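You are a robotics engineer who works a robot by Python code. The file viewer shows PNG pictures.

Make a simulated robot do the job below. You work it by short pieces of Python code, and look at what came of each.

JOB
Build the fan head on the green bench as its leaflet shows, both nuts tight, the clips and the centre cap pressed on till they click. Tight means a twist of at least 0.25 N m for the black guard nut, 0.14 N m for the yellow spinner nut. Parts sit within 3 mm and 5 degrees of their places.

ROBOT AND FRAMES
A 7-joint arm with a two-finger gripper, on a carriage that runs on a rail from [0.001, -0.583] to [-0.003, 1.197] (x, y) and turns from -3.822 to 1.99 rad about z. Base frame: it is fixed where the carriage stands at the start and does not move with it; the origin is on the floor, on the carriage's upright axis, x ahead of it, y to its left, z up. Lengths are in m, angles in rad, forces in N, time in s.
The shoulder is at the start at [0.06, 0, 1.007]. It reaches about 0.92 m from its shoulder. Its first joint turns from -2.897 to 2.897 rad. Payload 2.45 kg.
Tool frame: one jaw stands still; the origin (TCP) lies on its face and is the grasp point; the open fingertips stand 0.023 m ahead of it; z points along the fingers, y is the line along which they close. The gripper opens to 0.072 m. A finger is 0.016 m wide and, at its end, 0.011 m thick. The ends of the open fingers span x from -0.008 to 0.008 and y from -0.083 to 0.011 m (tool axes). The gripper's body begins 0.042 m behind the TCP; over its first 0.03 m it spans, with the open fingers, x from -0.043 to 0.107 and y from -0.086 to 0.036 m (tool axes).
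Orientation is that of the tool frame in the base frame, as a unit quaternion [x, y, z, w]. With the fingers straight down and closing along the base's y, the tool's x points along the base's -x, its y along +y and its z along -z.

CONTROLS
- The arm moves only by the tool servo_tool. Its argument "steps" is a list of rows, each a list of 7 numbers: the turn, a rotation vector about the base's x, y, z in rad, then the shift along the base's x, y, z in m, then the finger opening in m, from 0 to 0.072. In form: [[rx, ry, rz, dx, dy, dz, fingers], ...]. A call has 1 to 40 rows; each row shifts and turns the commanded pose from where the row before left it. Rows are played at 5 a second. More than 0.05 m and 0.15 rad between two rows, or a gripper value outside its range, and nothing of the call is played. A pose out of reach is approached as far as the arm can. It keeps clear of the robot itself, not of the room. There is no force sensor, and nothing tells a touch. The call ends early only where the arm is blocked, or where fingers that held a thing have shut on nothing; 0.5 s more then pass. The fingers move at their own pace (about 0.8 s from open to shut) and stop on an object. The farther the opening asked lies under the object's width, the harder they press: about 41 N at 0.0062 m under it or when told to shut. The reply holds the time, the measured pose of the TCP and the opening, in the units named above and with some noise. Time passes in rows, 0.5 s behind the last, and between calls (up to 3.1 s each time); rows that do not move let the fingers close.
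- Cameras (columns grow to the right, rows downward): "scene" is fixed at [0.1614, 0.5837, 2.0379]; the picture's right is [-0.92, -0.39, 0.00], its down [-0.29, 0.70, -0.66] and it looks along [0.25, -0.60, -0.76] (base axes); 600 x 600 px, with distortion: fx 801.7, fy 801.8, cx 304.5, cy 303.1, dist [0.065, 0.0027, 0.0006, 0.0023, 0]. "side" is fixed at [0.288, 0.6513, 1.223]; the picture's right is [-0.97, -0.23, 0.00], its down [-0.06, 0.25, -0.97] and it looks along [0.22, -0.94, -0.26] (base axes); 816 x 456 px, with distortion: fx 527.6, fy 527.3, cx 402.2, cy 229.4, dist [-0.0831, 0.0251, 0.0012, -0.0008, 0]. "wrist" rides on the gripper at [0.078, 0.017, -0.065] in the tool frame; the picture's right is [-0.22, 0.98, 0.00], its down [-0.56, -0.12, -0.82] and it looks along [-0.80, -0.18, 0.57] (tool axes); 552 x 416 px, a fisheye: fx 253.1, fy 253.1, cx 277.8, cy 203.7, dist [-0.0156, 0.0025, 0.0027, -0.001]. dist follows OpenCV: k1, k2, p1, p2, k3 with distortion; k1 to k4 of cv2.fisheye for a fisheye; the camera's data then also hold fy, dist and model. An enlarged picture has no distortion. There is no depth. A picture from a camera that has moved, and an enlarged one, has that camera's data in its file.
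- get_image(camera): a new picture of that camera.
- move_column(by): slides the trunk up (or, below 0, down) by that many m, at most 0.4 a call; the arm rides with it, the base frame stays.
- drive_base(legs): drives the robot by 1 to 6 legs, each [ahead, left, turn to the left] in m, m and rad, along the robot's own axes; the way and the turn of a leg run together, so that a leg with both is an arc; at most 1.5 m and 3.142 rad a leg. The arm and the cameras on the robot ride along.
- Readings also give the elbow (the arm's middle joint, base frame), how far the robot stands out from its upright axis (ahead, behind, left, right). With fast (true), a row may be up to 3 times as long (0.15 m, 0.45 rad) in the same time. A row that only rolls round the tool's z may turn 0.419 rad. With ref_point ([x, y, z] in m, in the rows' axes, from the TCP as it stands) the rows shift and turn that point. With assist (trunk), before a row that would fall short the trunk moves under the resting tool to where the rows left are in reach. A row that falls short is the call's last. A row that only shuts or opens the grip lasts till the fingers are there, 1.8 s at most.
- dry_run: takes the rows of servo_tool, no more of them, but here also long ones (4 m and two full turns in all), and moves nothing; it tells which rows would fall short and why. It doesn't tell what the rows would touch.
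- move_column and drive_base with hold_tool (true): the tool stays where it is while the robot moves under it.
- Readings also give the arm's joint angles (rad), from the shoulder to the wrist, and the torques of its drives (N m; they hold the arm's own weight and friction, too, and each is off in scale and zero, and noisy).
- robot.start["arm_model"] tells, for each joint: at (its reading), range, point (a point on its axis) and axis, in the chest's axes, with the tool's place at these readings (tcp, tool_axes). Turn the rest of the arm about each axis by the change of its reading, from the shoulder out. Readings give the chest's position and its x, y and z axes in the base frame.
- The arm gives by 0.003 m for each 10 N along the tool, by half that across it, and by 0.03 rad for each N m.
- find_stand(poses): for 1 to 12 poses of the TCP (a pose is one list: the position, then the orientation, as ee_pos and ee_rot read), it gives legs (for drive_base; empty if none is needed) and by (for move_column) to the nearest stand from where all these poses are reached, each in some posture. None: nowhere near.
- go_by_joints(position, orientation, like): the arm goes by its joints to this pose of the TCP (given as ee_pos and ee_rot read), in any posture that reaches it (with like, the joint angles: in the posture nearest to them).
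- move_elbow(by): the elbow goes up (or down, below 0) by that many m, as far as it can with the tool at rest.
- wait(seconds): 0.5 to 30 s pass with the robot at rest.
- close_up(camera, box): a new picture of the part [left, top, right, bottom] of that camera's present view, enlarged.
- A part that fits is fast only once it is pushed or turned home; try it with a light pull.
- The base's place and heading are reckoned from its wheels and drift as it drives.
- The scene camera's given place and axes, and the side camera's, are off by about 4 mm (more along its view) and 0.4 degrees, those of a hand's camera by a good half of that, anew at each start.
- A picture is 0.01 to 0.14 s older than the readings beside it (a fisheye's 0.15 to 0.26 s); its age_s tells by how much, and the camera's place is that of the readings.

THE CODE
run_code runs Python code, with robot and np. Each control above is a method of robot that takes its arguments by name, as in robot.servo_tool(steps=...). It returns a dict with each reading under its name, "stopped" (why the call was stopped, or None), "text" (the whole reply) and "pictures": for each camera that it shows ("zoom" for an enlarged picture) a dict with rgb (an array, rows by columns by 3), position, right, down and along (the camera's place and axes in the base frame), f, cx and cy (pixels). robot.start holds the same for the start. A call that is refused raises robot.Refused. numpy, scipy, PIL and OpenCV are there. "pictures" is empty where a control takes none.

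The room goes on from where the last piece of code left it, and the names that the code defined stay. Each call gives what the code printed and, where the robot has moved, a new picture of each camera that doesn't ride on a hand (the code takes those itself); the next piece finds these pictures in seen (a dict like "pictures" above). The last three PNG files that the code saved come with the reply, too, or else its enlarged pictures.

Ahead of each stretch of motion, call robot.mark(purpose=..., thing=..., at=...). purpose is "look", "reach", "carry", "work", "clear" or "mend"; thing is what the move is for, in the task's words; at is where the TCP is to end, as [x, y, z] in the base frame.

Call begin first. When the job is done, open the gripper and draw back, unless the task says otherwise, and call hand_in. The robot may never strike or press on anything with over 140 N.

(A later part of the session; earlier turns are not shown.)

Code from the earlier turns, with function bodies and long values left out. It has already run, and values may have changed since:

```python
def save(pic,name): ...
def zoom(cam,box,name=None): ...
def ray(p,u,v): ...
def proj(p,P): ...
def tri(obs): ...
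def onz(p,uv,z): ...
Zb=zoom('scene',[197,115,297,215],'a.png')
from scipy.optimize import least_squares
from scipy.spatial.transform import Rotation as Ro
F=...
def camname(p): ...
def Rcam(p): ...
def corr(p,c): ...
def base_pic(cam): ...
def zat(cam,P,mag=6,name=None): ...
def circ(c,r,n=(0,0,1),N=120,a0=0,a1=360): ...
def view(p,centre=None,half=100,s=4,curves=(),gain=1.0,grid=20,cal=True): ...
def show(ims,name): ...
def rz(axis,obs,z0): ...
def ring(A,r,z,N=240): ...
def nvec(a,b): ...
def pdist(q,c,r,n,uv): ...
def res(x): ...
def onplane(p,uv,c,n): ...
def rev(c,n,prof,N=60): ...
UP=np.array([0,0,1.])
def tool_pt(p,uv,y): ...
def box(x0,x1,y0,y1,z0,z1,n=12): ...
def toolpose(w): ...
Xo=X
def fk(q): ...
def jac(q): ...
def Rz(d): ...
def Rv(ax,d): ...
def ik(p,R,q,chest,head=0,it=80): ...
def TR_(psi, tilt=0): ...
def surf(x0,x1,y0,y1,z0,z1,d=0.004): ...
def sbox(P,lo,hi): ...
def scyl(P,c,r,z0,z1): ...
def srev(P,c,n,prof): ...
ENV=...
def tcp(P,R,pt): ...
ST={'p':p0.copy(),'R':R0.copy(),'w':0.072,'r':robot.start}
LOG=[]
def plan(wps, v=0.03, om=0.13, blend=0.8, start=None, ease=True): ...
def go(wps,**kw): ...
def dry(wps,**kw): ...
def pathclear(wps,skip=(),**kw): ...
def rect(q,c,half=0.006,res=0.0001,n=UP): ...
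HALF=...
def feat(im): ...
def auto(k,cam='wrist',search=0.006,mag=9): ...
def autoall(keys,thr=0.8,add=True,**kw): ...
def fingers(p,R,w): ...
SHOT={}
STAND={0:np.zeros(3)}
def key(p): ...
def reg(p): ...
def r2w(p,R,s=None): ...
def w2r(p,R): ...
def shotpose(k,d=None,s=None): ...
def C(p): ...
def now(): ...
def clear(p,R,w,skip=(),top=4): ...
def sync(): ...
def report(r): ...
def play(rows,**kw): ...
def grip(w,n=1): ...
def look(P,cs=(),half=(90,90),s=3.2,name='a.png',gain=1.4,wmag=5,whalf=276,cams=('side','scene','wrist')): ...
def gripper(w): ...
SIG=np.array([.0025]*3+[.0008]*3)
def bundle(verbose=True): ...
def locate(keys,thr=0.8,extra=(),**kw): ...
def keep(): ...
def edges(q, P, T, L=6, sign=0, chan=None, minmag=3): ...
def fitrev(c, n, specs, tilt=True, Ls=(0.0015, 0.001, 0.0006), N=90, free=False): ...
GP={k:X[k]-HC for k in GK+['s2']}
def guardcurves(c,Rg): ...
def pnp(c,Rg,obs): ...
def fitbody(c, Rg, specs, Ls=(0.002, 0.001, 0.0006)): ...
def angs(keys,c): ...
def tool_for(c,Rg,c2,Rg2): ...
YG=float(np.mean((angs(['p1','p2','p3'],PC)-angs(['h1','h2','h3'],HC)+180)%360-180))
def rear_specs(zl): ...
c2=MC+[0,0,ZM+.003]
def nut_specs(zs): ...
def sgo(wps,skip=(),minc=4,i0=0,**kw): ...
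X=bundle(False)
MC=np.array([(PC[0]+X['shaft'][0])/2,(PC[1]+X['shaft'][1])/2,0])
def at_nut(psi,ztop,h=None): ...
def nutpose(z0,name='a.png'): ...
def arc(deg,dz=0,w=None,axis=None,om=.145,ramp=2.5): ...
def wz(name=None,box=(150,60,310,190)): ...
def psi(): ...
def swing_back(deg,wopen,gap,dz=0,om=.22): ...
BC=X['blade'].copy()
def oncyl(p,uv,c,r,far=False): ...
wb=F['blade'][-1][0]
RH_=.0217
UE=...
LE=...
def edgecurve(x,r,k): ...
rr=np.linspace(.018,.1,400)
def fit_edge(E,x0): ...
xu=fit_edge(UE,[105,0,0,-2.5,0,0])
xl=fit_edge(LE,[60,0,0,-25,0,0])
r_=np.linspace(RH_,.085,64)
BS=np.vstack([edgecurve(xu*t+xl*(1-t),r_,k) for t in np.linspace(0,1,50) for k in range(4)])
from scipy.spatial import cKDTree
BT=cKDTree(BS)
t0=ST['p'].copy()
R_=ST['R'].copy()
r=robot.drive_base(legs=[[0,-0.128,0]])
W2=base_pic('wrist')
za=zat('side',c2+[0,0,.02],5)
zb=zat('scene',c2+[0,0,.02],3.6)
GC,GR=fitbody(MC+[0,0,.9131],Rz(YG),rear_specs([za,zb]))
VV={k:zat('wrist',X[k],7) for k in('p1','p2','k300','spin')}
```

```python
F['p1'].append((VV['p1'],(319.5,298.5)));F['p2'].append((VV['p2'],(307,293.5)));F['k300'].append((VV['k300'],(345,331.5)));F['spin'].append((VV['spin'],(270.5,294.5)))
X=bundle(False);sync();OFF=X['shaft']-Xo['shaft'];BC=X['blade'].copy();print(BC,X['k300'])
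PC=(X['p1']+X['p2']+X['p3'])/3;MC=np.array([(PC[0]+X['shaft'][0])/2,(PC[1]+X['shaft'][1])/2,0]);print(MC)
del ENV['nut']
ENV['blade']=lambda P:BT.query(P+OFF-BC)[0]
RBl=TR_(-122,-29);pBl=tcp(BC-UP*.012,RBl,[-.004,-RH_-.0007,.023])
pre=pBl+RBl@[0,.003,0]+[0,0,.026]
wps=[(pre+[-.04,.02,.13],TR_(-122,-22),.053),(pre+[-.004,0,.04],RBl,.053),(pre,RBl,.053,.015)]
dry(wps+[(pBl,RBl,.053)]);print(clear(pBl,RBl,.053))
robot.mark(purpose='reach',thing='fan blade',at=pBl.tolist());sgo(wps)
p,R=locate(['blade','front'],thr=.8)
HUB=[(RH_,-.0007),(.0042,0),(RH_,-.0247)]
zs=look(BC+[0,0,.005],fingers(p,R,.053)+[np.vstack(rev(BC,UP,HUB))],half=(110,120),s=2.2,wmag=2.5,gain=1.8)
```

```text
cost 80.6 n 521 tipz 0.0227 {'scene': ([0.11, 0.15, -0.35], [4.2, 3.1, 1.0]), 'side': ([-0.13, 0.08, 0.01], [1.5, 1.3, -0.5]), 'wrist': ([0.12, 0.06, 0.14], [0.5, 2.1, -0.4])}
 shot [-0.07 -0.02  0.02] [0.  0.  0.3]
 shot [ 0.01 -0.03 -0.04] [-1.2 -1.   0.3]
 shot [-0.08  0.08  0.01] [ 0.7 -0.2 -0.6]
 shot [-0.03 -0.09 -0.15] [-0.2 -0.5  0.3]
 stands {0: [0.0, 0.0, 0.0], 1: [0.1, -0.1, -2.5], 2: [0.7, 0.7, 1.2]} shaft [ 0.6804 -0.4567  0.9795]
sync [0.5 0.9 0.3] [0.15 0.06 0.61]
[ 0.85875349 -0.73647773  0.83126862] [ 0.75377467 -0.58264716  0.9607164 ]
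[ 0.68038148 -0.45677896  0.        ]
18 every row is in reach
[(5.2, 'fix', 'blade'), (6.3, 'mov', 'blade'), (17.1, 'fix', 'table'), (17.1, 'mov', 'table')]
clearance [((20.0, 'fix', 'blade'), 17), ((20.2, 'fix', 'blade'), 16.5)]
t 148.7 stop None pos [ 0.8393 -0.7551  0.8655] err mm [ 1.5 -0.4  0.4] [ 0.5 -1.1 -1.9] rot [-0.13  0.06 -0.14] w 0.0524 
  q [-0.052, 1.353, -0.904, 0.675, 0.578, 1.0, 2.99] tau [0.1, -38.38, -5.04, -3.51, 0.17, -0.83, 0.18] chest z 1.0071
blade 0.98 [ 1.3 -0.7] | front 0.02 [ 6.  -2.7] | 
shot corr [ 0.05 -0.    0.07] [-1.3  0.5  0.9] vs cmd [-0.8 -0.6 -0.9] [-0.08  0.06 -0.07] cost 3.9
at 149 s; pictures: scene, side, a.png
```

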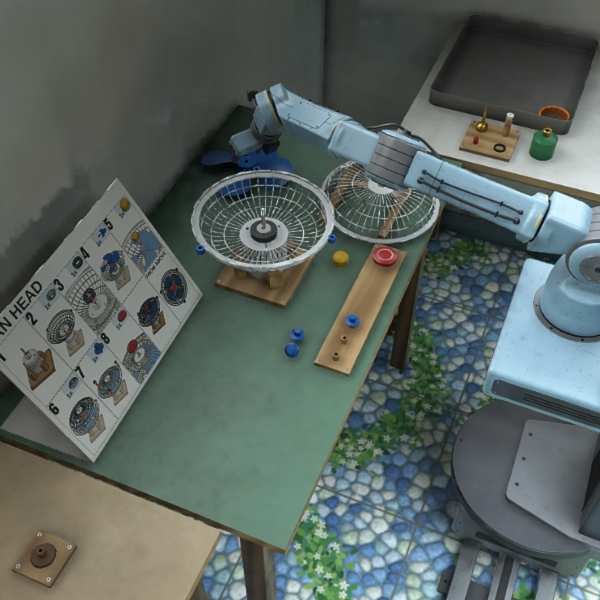

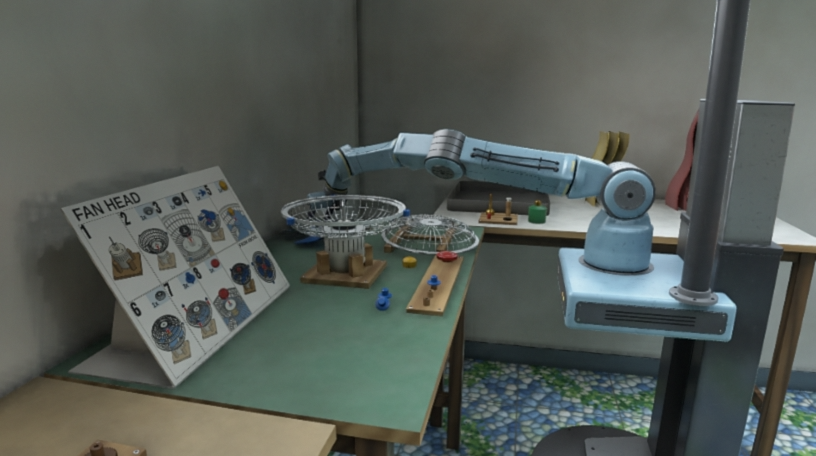

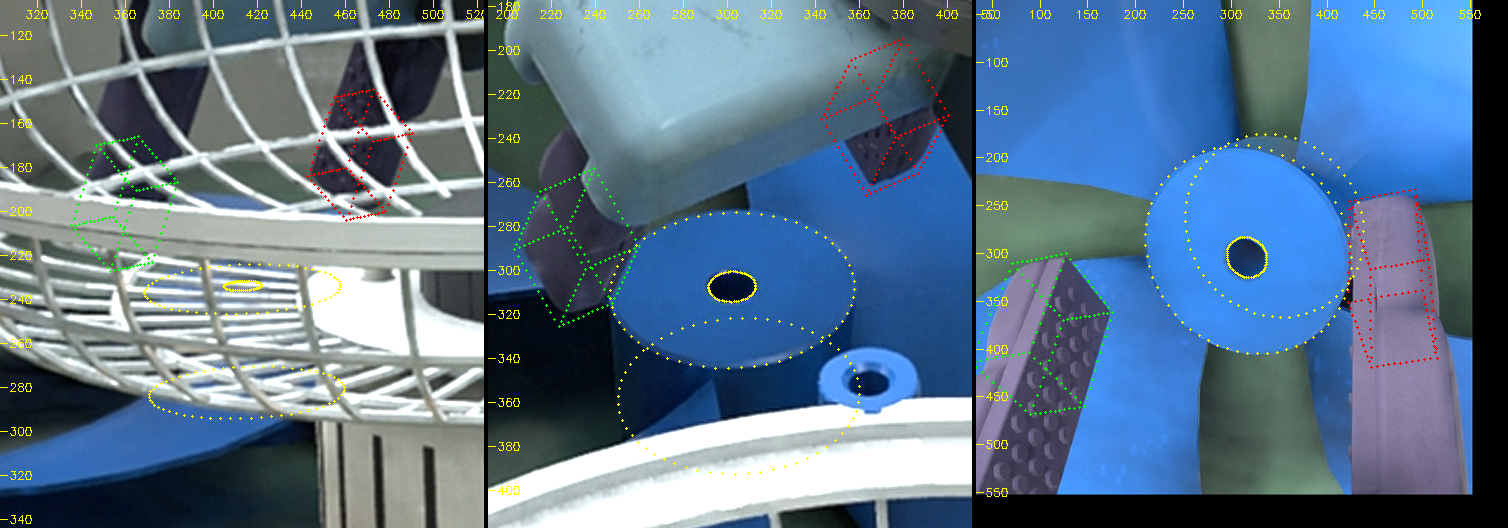

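```python
sync()
wps=[(pBl+RBl@[0,.0025,0]+[0,0,.004],RBl,.053,.007),(pBl,RBl,.053,.003)];dry(wps,blend=.6)
go(wps,blend=.6);play(grip(.035))
p,R=locate(['blade'],thr=.8)
zs=look(BC+[0,0,.005],fingers(p,R,.042)+[np.vstack(rev(BC,UP,HUB))],half=(110,120),s=2.2,wmag=2.5,gain=1.8)
```

```text
sync [-0.8 -0.6 -0.9] [-0.08  0.06 -0.07]
8 every row is in reach
t 150.7 stop None pos [ 0.8413 -0.7503  0.8413] err mm [ 1.3 -1.   1.7] [ 0.9  1.1 -0. ] rot [-0.08  0.02 -0.06] w 0.0524 
  q [-0.051, 1.391, -0.897, 0.663, 0.592, 0.967, 3.012] tau [0.63, -38.82, -4.62, -3.15, 0.13, -0.67, 0.14] chest z 1.0071
t 151.4 stop None pos [ 0.8413 -0.7502  0.8414] err mm [ 1.4 -0.9  1.8] [0.9 1.2 0.1] rot [-0.09  0.01 -0.05] w 0.0429 
  q [-0.051, 1.391, -0.897, 0.663, 0.592, 0.967, 3.012] tau [0.03, -37.7, -4.84, -3.94, 0.03, -0.62, 0.12] chest z 1.0071
blade 0.97 [0.  0.3] | 
shot corr [ 0.04 -0.01  0.02] [-0.1 -0.2  0.1] vs cmd [0.9 1.  0.2] [-0.05  0.   -0.03] cost 1.6
at 151 s; pictures: scene, side, a.png
```

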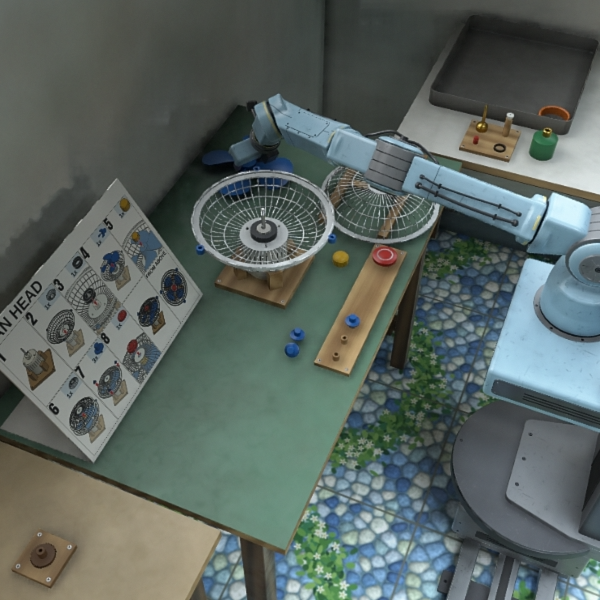

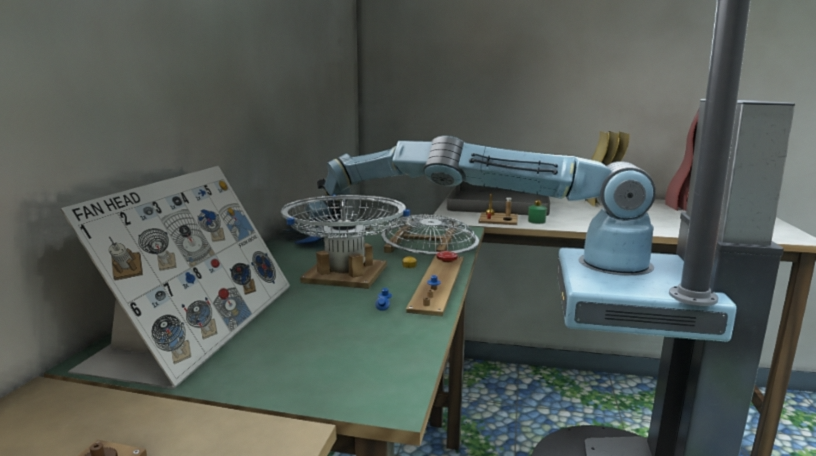

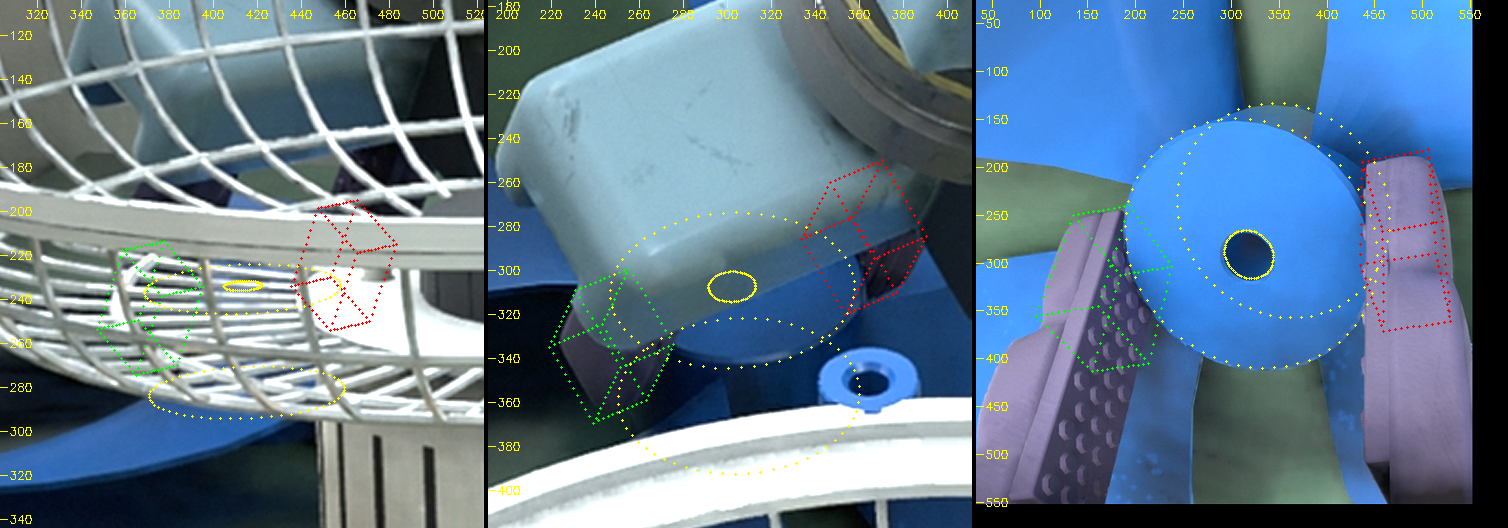

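```python
sync();holdB=ST['R'].T@(BC-ST['p']);RB0=ST['R'].copy();print(holdB)
def at_blade(c,yaw): R=Rz(yaw)@RB0;return tcp(c,R,holdB),R
hv=MC+[0,0,1.03]
wps=[(*at_blade(BC+[-.004,0,.03],0),None,.012),(*at_blade(BC+[-.04,-.003,.2],2),None),(*at_blade(hv+[.03,-.08,.03],5),None),(*at_blade(hv+[0,0,.02],5),None),(*at_blade(hv,5),None,.01)]
dry(wps,v=.027)
robot.mark(purpose='carry',thing='fan blade',at=at_blade(MC+[0,0,.967],5)[0].tolist());del ENV['blade'];sgo(wps,v=.027)
za=zat('side',hv-[0,0,.03]);zb=zat('scene',hv-[0,0,.01],4)
cs=[np.vstack(rev(hv,UP,HUB)),hv+np.vstack([edgecurve(x,r_,k) for k in range(4) for x in(xu,xl)])@Rz(5).T]
show([view(za,hv-[0,0,.04],(110,120),4,gain=2.5),view(zb,hv,(200,200),1.6,cs,gain=1.5,grid=50)],'a.png')
show(view(za,None,(408,226),1.6,cs,gain=1.5,grid=50),'b.png');show(view(base_pic('wrist'),None,(276,208),2,grid=50),'c.png')
```

```text
sync [0.9 1.  0.2] [-0.05  0.   -0.03]
[ 0.00156127 -0.02107325  0.0125678 ]
27 every row is in reach
clearance [((17.3, 'fix', 'table'), 0), ((17.4, 'mov', 'table'), 0.5)]
t 156.9 stop None pos [ 0.6651 -0.4728  1.0408] err mm [ 0.9 -1.8  1.7] [ 1.  -0.6  0.6] rot [ 0.11 -0.1   0.19] w 0.0429 
  q [-0.99, 1.042, -1.464, 1.552, 0.749, 1.15, 2.78] tau [0.05, -27.9, -8.18, -3.54, 0.24, -0.76, 0.07] chest z 1.0073
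at 157 s; pictures: scene, side, a.png, b.png, c.png
```

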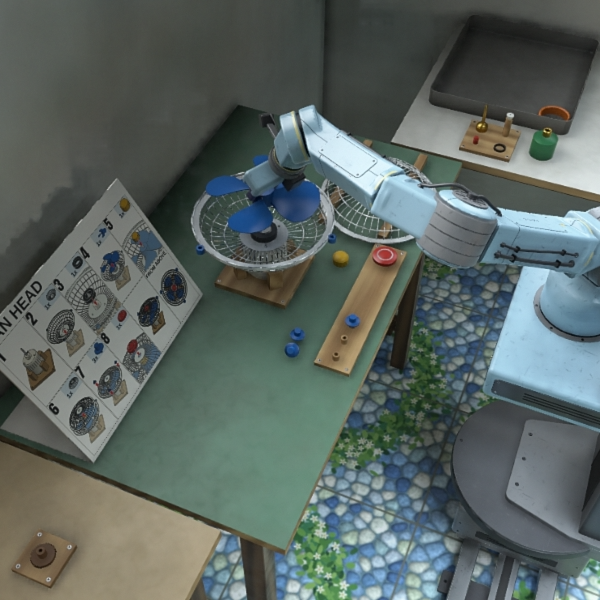

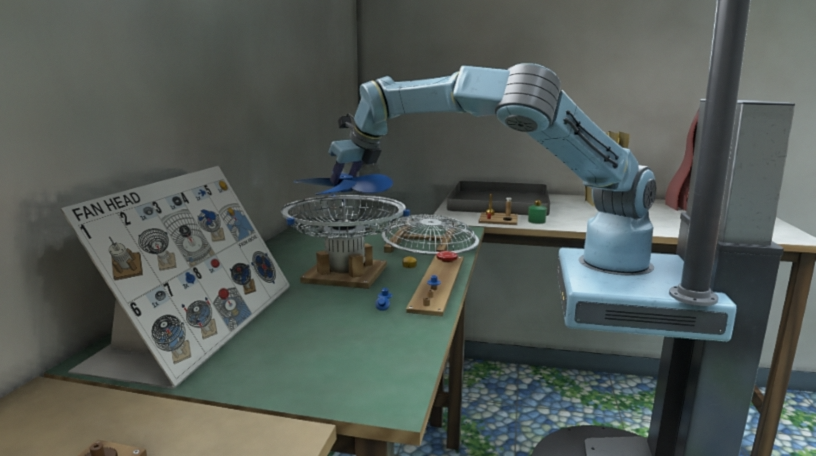

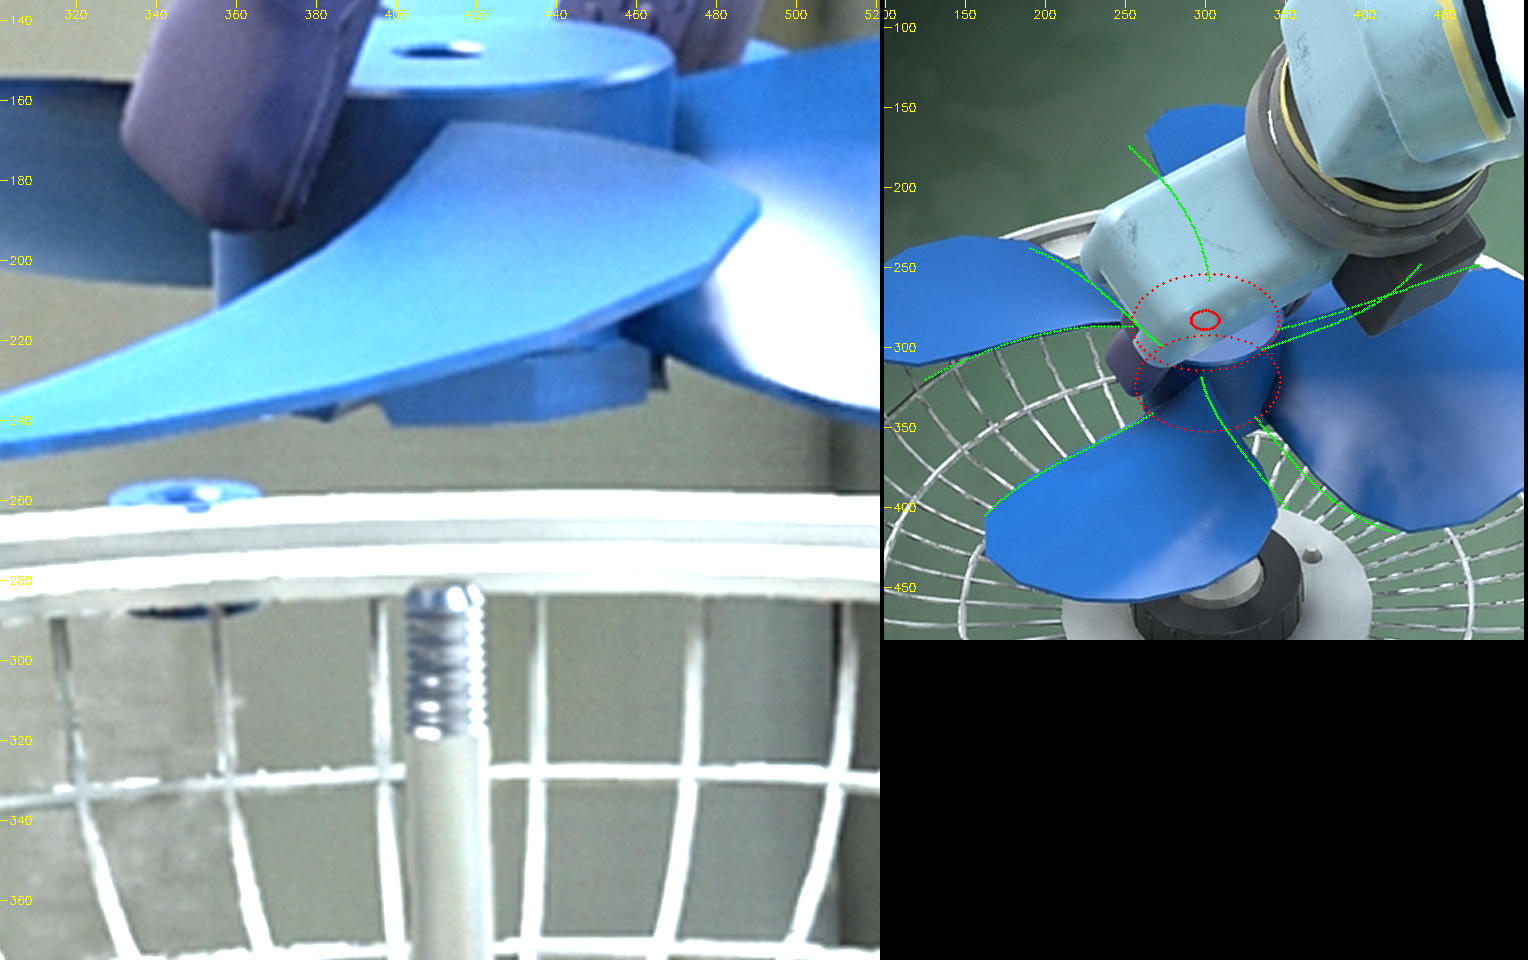

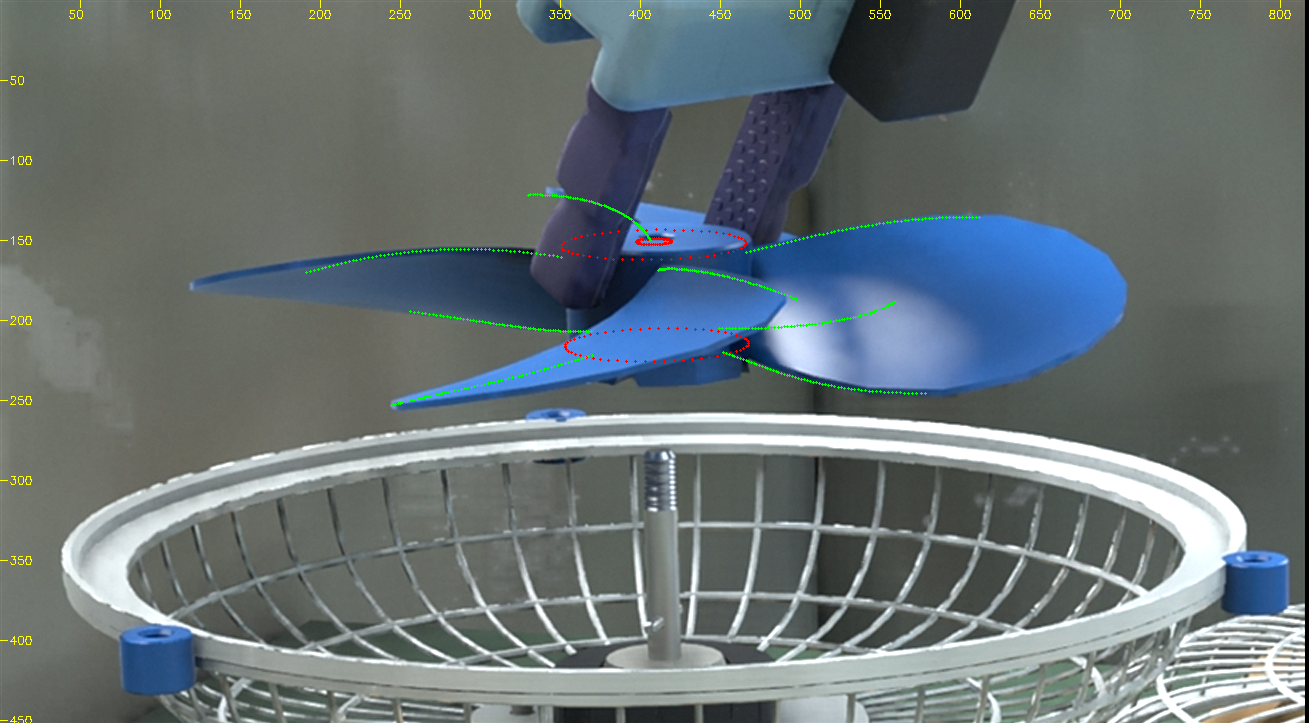

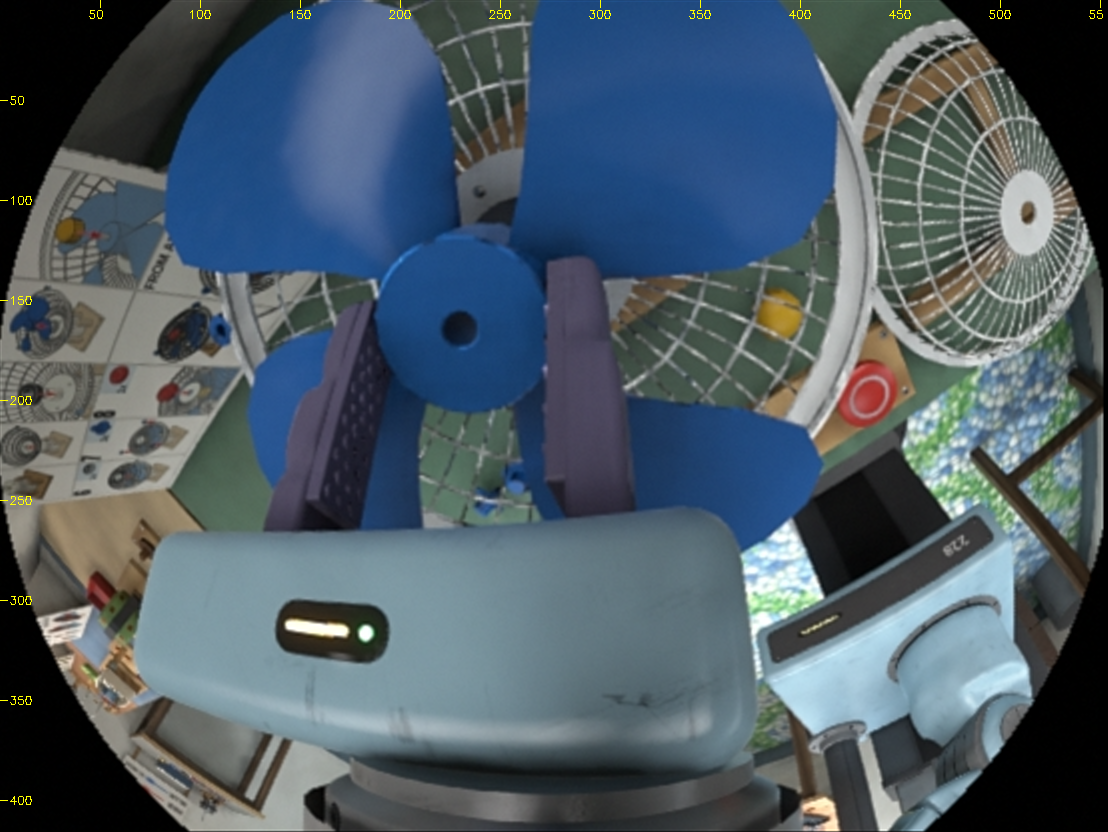

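```python
def hubpose(c0,name='a.png'):
    p,R=locate(['D','front','k60'],thr=.7)
    za=zat('side',c0-[0,0,.02]);zb=zat('scene',c0);zw=zat('wrist',c0,3)
    cw,nw=fitrev(p+R@holdB,UP,[(zw,RH_,-.0007,'all'),(zw,.0042,0,'near')],tilt=False);print(' in tool',R.T@(cw-p))
    c1,_=fitrev(cw,UP,[(za,RH_,-.0007,(85,200)),(za,.0042,0,'all'),(zb,RH_,-.0007,(90,200)),(za,RH_,-.0247,(115,170))],tilt=False,N=180)
    print(' offsets mm: wrist',np.round((cw-c0)*1000,2),'fixed',np.round((c1-c0)*1000,2))
    cs=[np.vstack(rev(c1,UP,HUB)),np.vstack([circ(X['shaft'],.003,N=20),circ(X['p1'],.0017,N=12)])]
    show([view(za,c0-[0,0,.015],(75,75),3.4,cs,gain=2),view(zb,c0,(75,75),3.4,cs,gain=2),view(zw,None,276,.9,cs,gain=1.5,grid=50)],name);return c1,cw
c1,cw=hubpose(hv)
zp=zat('wrist',X['p1'],9);show(view(zp,X['p1'],80,3,[circ(X['p1'],.0017,N=30)],gain=1.5),'b.png');print(proj(C(zp),X['p1']))
```

```text
D 0.83 [1.5 3.4] | front 0.93 [1.7 4.5] | k60 0.82 [ 0.1 -0.7] | 
shot corr [-0.27 -0.05  0.15] [-0.4 -0.7  2. ] vs cmd [ 0.6 -1.4  2.6] [-0.16 -0.15  0.35] cost 16.6
fit [ 0.6807 -0.458   1.0329] tilt deg [0. 0.] dr 0.0 median res mm 0.058 n 128
 in tool [ 0.00149739 -0.02108159  0.0121985 ]
fit [ 0.6801 -0.4603  1.0307] tilt deg [ 0. -0.] dr 0.0 median res mm 0.139 n 322
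 offsets mm: wrist [ 0.3  -1.18  2.85] fixed [-0.25 -3.51  0.69]
[[290.38840943 294.74068664]]
at 157 s; pictures: a.png, b.png
```

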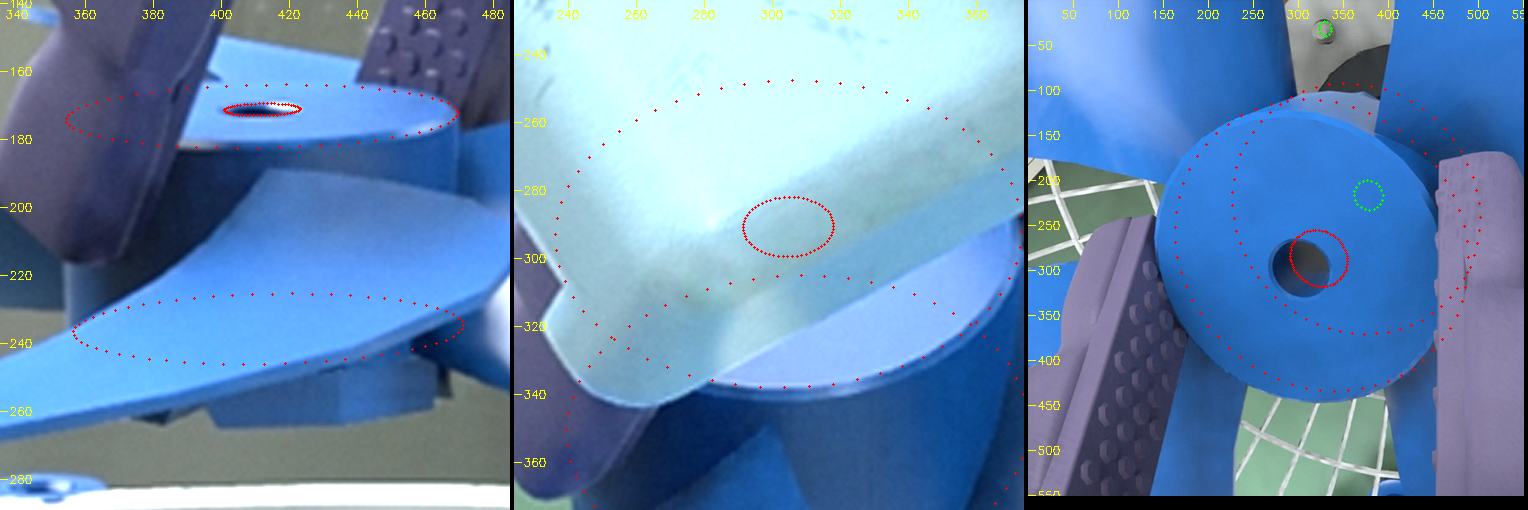

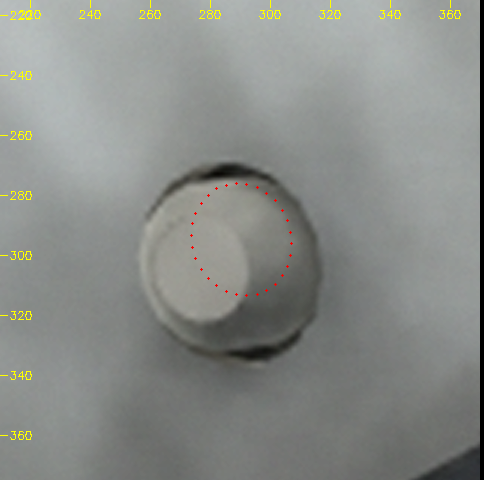

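```python
def locate(keys,thr=0.8,extra=(),tool=(),sig=.0003,**kw):
    o=autoall(keys,thr,add=False,**kw);k=reg(base_pic('wrist'))
    def res(d):
        SHOT[k]['d']=d;p,R=shotpose(k);r=[d/SIG,(p-ST['p'])/.001,Ro.from_matrix(R@ST['R'].T).as_rotvec()/.003]
        for P,z,uv,s in [(X[n],z,uv,sig) for n,(z,uv) in o.items()]+[(*e,.00012) for e in extra]+[(p+R@t,z,uv,.00015) for z,uv,t in tool]:
            a,b=ray(C(z),*uv);r.append(np.cross(P-a,b)/s)
        return np.concatenate(r)
    s=least_squares(res,np.zeros(6),x_scale=.001,loss='soft_l1',f_scale=2);SHOT[k]['d']=s.x;ST['obs']=o;p,R=shotpose(k)
    print('shot corr',np.round(np.degrees(s.x[:3]),2),np.round(s.x[3:]*1000,1),'vs cmd',np.round((p-ST['p'])*1000,1),np.round(np.degrees(Ro.from_matrix(R@ST['R'].T).as_rotvec()),2),'cost',round(s.cost,1),np.round(np.linalg.norm(s.fun[12:].reshape(-1,3),axis=1),1))
    return p,R
holdB=np.array([.0015,-.0211,.0123]);za=zat('side',hv-[0,0,.02]);zb=zat('scene',hv)
p,R=locate(['D','front'],thr=.7,extra=[(X['p1'],zp,(277.5,304))],tool=[(za,(411.8,171.3),holdB)])
c1=p+R@holdB;print((c1-hv)*1000)
cs=[np.vstack(rev(c1,UP,HUB))]
show([view(za,hv-[0,0,.015],(75,75),4,cs,gain=2),view(zb,hv,(75,75),4,cs,gain=2)],'a.png')
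```

```text
D 0.83 [-0.2  0.1] | front 0.94 [ 0.4 -0.2] | 
shot corr [-0.34 -0.04  0.01] [-0.7 -1.7  0.2] vs cmd [ 0.3 -2.3  0.8] [-0.23 -0.14  0.2 ] cost 19.1 [1.3 1.  2.6 4.7]
[ 0.12773227 -2.20920484  0.9445935 ]
at 157 s; pictures: a.png
```

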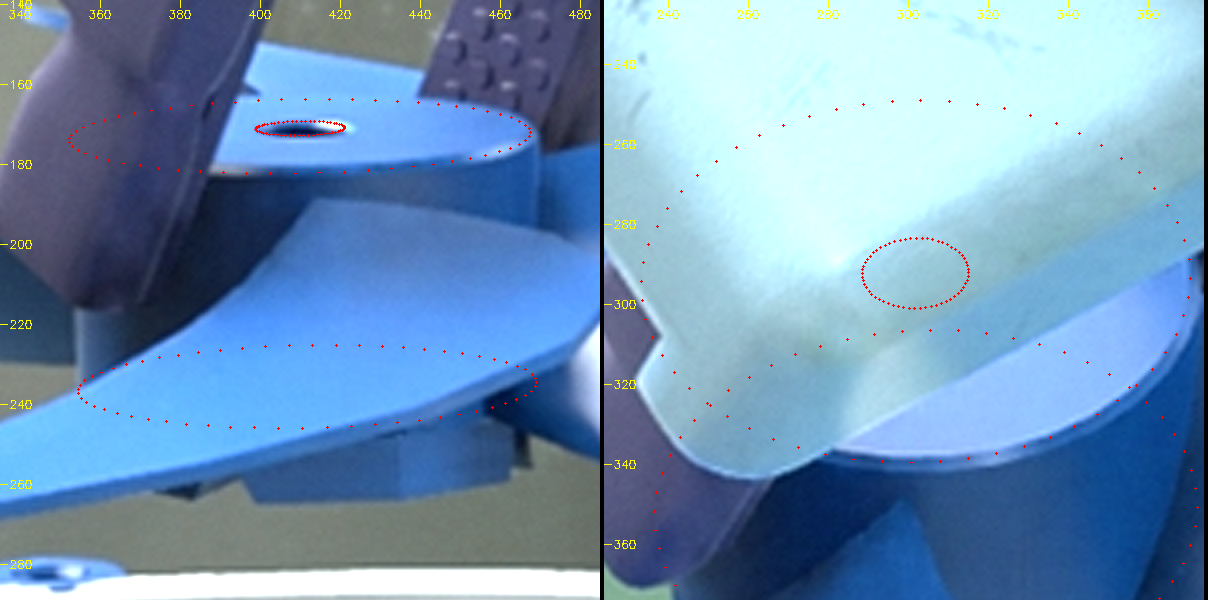

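```python
sync();ST['p']=ST['p']+[-.0006,0,0]
hv=MC+[0,0,1.013]
go([(*at_blade(hv+[0,0,.006],6),None,.005),(*at_blade(hv,6),None,.003)],blend=.6)
za=zat('side',hv-[0,0,.02]);zb=zat('scene',hv);zp=zat('wrist',X['p1'],9)
p,R=locate(['D','front'],thr=.7)
HUB=[(.022,-.0008),(.0042,0),(.022,-.0247)]
cs=[np.vstack(rev(hv,UP,HUB)),np.vstack(rev(X['shaft'],UP,[(.003,0),(.004,-.013)],20))]
show([view(za,hv-[0,0,.02],(75,75),4,cs,gain=2),view(zb,hv,(75,75),4,cs,gain=2),view(zp,X['p1'],50,3,[circ(X['p1'],.0017,N=30)],gain=1.5)],'a.png');print(proj(C(za),hv),proj(C(zp),X['p1']))
```

```text
sync [ 0.3 -2.3  0.8] [-0.23 -0.14  0.2 ]
t 158.6 stop None pos [ 0.6668 -0.4708  1.0228] err mm [1.3 1.3 1.8] [ 2.2  1.8 -0.2] rot [ 0.56  0.03 -0.27] w 0.0429 
  q [-0.988, 1.058, -1.438, 1.569, 0.789, 1.122, 2.77] tau [-0.12, -27.37, -8.3, -3.22, 0.3, -0.71, 0.19] chest z 1.0072
D 0.81 [2.9 2.5] | 
shot corr [-0.28  0.08  0.07] [-1.5 -0.7  0.4] vs cmd [0.7 1.1 0.2] [ 0.28  0.11 -0.2 ] cost 6.8 [0.4]
[[409.70044365 176.94345294]] [[264.2336827  286.62960142]]
at 159 s; pictures: scene, side, a.png
```

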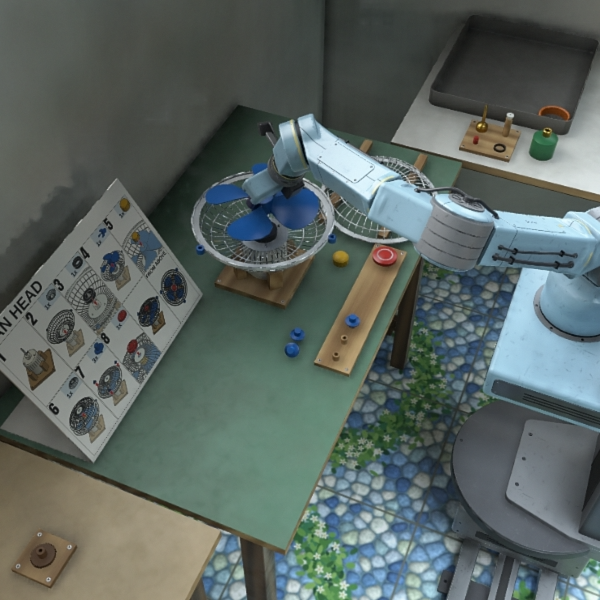

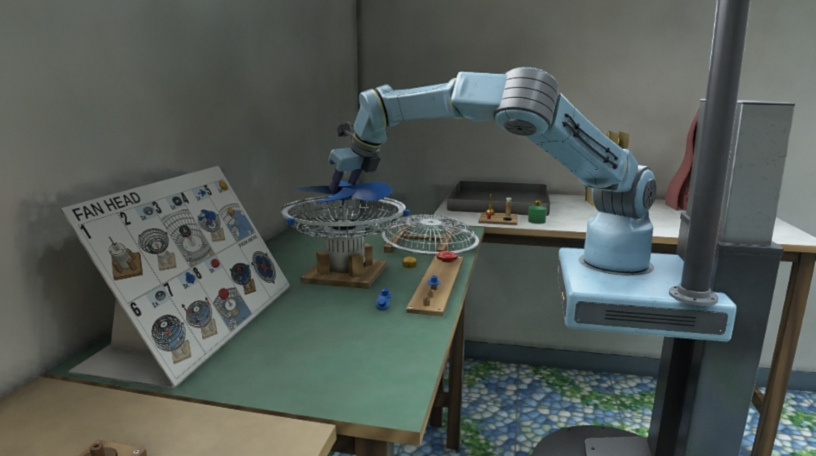

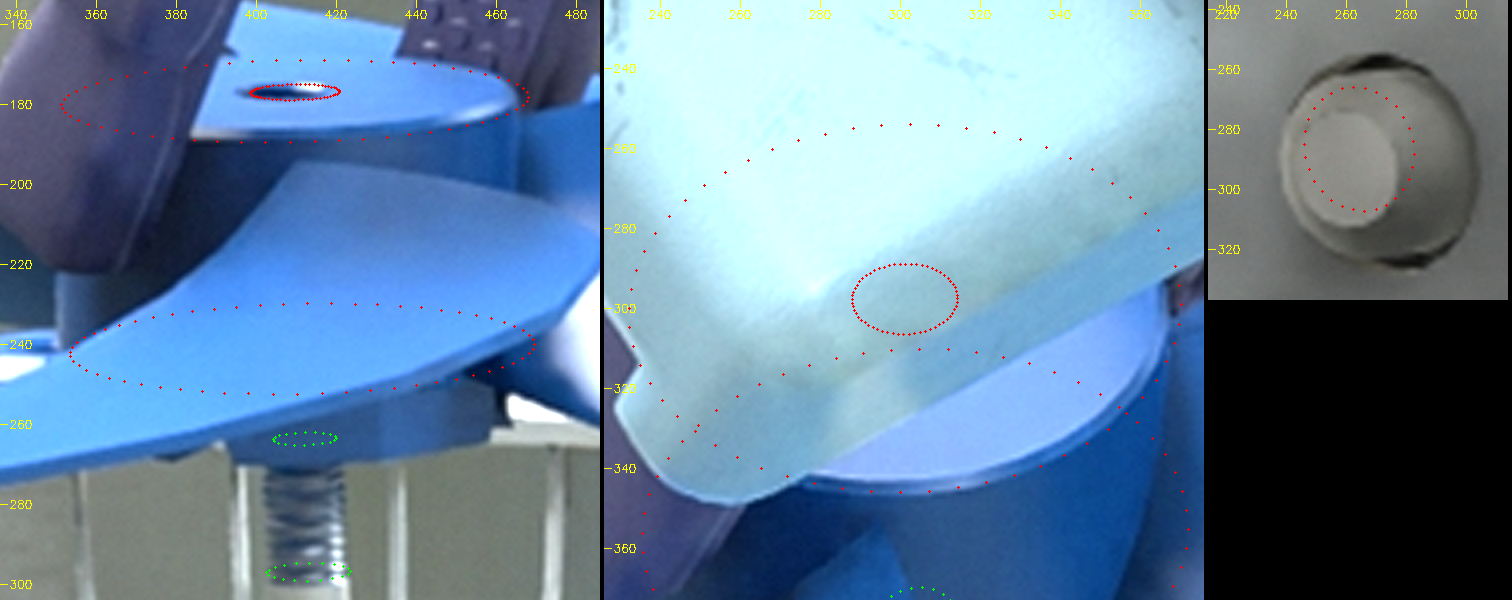

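```python
p,R=locate(['D'],thr=.7,extra=[(X['p1'],zp,(261,293.5))],tool=[(za,(406.3,176.3),holdB)]);print((p+R@holdB-hv)*1000)
ST['p']=ST['p']+[.001,.0006,.0003]
hv=MC+[0,0,1.006]
go([(*at_blade(hv+[0,0,.0065],6),None,.001),(*at_blade(hv,6),None,.0015)],blend=.5)
def hubview(hv,name='a.png'):
    za=zat('side',hv-[0,0,.01]);zb=zat('scene',hv);zw=zat('wrist',hv,3);p,R=now()
    cw,nw=fitrev(p+R@holdB,UP,[(zw,RH_,-.0007,'all'),(zw,.0042,0,'near')],tilt=True,Ls=(.002,.001,.0006));print(' in tool',np.round(R.T@(cw-p)*1000,2))
    cs=[np.vstack(rev(hv,UP,HUB))]
    show([view(za,hv-[0,0,.015],(75,75),3.4,cs,gain=2),view(zb,hv,(75,75),3.4,cs,gain=2),view(zw,None,276,.9,gain=1.5,grid=50)],name)
hubview(hv)
```

```text
D 0.81 [ 0.2 -0.1] | 
shot corr [-0.27  0.12 -0.03] [-1.2 -1.2  0.4] vs cmd [1.  0.6 0.2] [ 0.29  0.15 -0.3 ] cost 7.9 [0.5 0.4 0.4]
[1.10045284 0.5307609  0.26617389]
t 160.7 stop None pos [ 0.6642 -0.472   1.0155] err mm [-0.  -0.5  0.2] [-0.4  0.6 -0.6] rot [ 0.54  0.12 -0.15] w 0.0429 
  q [-0.99, 1.063, -1.431, 1.587, 0.808, 1.103, 2.763] tau [0.13, -28.11, -9.08, -3.05, 0.38, -0.79, 0.02] chest z 1.0072
fit [ 0.68   -0.4562  1.0057] tilt deg [ 0.26 -0.23] dr 0.0 median res mm 0.045 n 128
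 in tool [  1.57 -21.06  12.1 ]
at 161 s; pictures: scene, side, a.png
```

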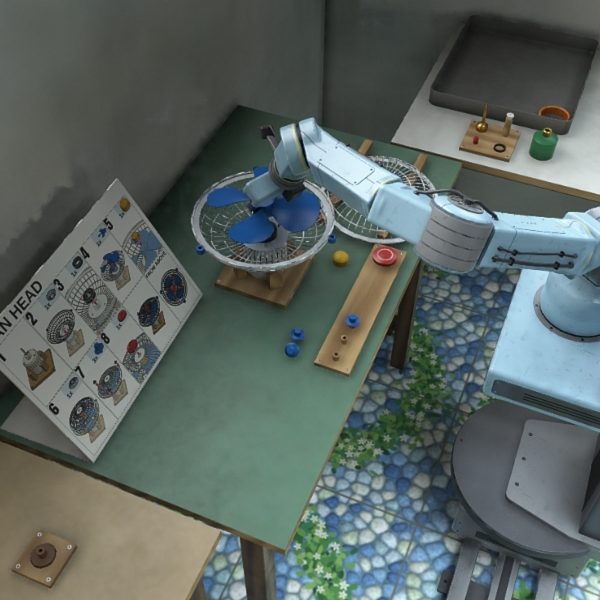

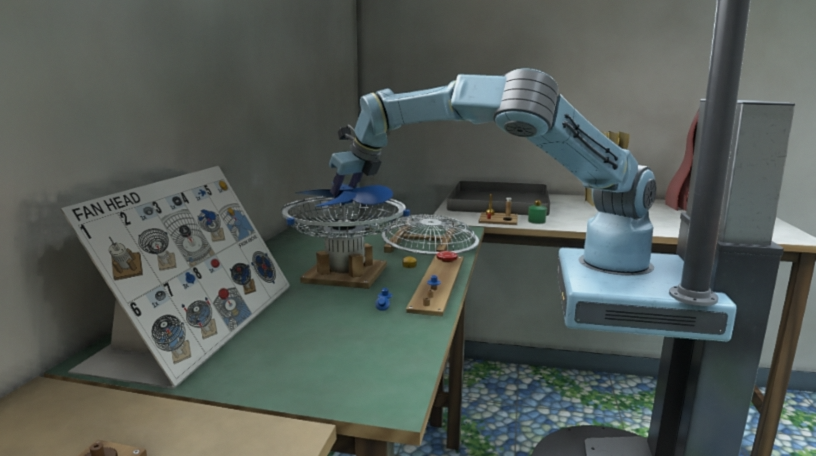

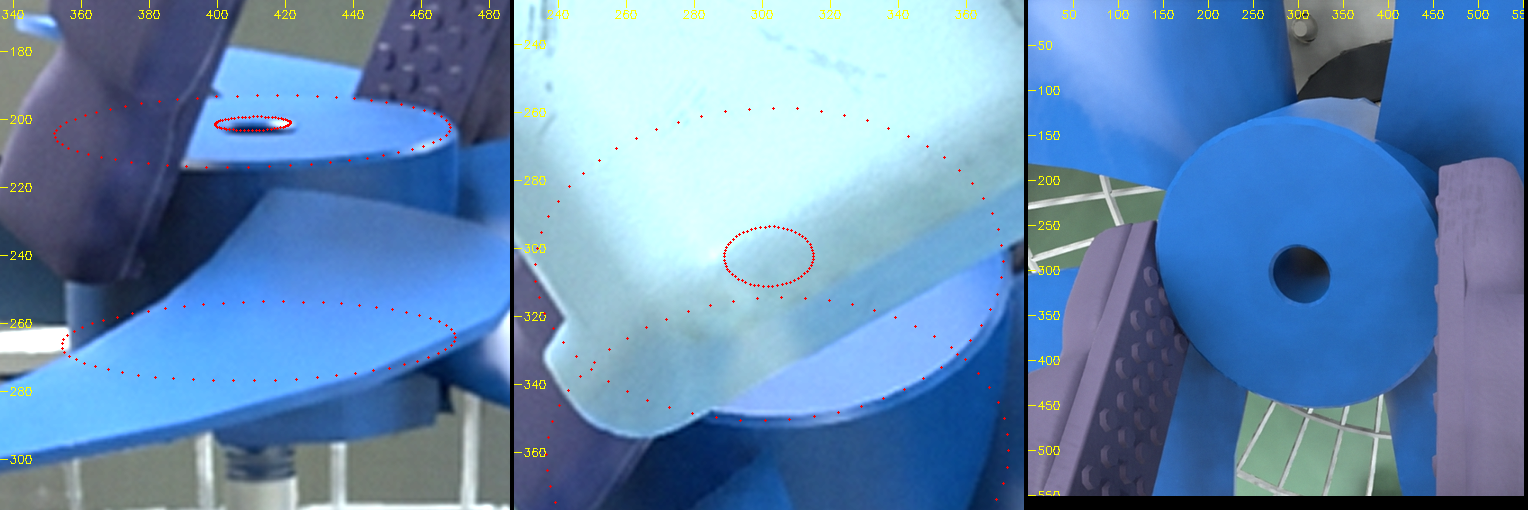

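```python
def zerr():
    a=LOG[-1];return ((a[2]-a[0])[2]+(r2w(a[4]['ee_pos'],np.eye(3))[0]-a[0])[2])/2
hv=MC+[0,0,.998];go([(*at_blade(hv+[.0002,0,0],6),None,.002)],blend=.4);print(zerr())
if zerr()<.002:
    hv=MC+[0,0,.9675];go([(*at_blade(hv+[.0002,0,.008],6),None,.005),(*at_blade(hv+[.0002,0,0],6),None,.002)],blend=.5)
hubview(hv)
```

```text
t 162.2 stop None pos [ 0.6657 -0.4714  1.0086] err mm [-0.2  0.1 -0.7] [0.9 1.1 0.6] rot [ 0.54  0.09 -0.23] w 0.0429 
  q [-0.99, 1.073, -1.422, 1.593, 0.826, 1.089, 2.761] tau [0.63, -28.72, -8.59, -3.14, 0.17, -0.5, -0.02] chest z 1.0072
-7.428041575474609e-05
t 164.5 stop None pos [ 0.6651 -0.4721  0.9793] err mm [1.  0.  3.1] [0.3 0.4 1.8] rot [ 0.54 -0.45 -0.22] w 0.0429 
  q [-0.99, 1.105, -1.389, 1.632, 0.906, 1.025, 2.745] tau [-0.79, -24.35, -6.61, -1.64, -0.01, 0.44, 0.06] chest z 1.0073
fit [ 0.6812 -0.4561  0.9698] tilt deg [0.88 0.78] dr -0.0 median res mm 0.079 n 130
 in tool [  1.64 -21.39  12.1 ]
at 165 s; pictures: scene, side, a.png
```

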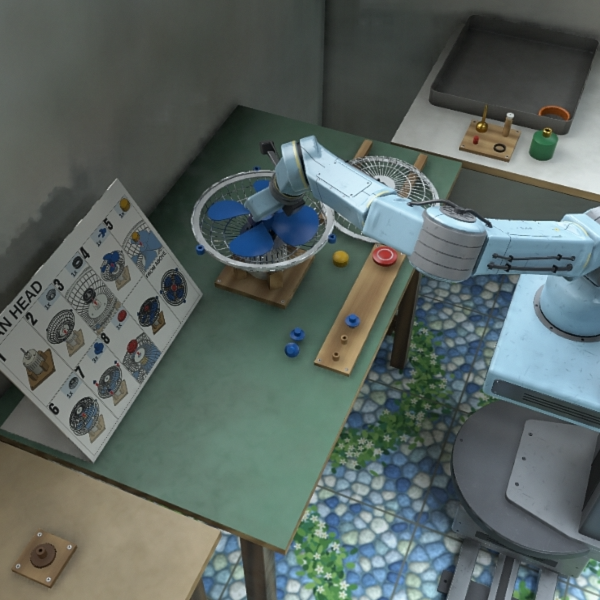

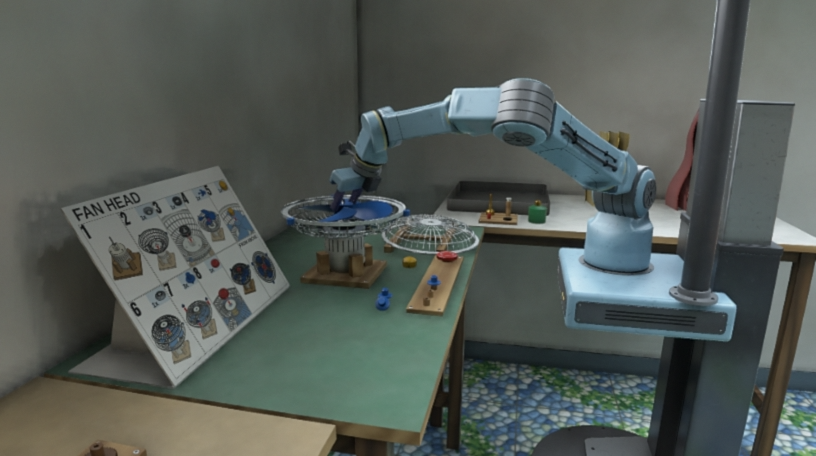

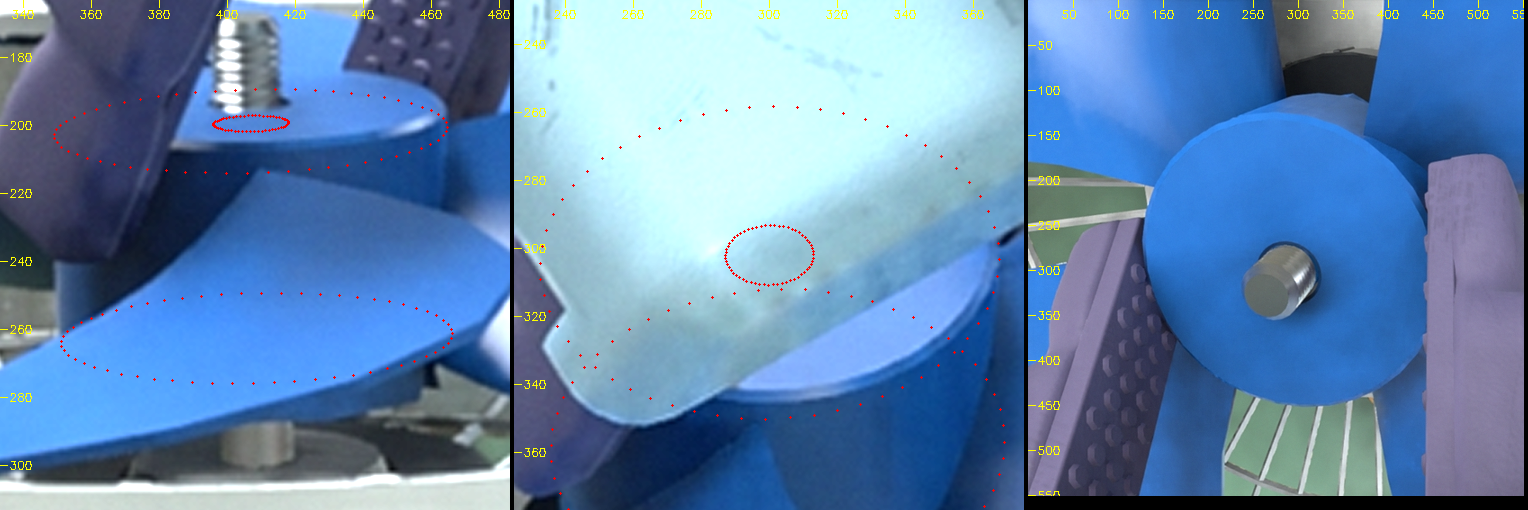

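```python
robot.mark(purpose='work',thing='fan blade',at=at_blade(MC+[0,0,.966],6)[0].tolist())
go([(*at_blade(MC+[.0002,0,.963],6),None,.0015)],blend=.4)
hubview(MC+[0,0,.966])
```

```text
t 165.7 stop None pos [ 0.6653 -0.471   0.9769] err mm [1.1 1.3 3.8] [0.5 1.5 3.9] rot [ 0.63 -0.49  0.13] w 0.0429 
  q [-0.988, 1.107, -1.384, 1.635, 0.918, 1.016, 2.737] tau [0.59, -23.68, -6.06, -1.6, -0.09, 0.53, 0.24] chest z 1.0072
fit [ 0.6811 -0.4551  0.9675] tilt deg [-0.54 -0.07] dr -0.0 median res mm 0.056 n 128
 in tool [  1.58 -21.13  12.05]
at 166 s; pictures: scene, side, a.png
```

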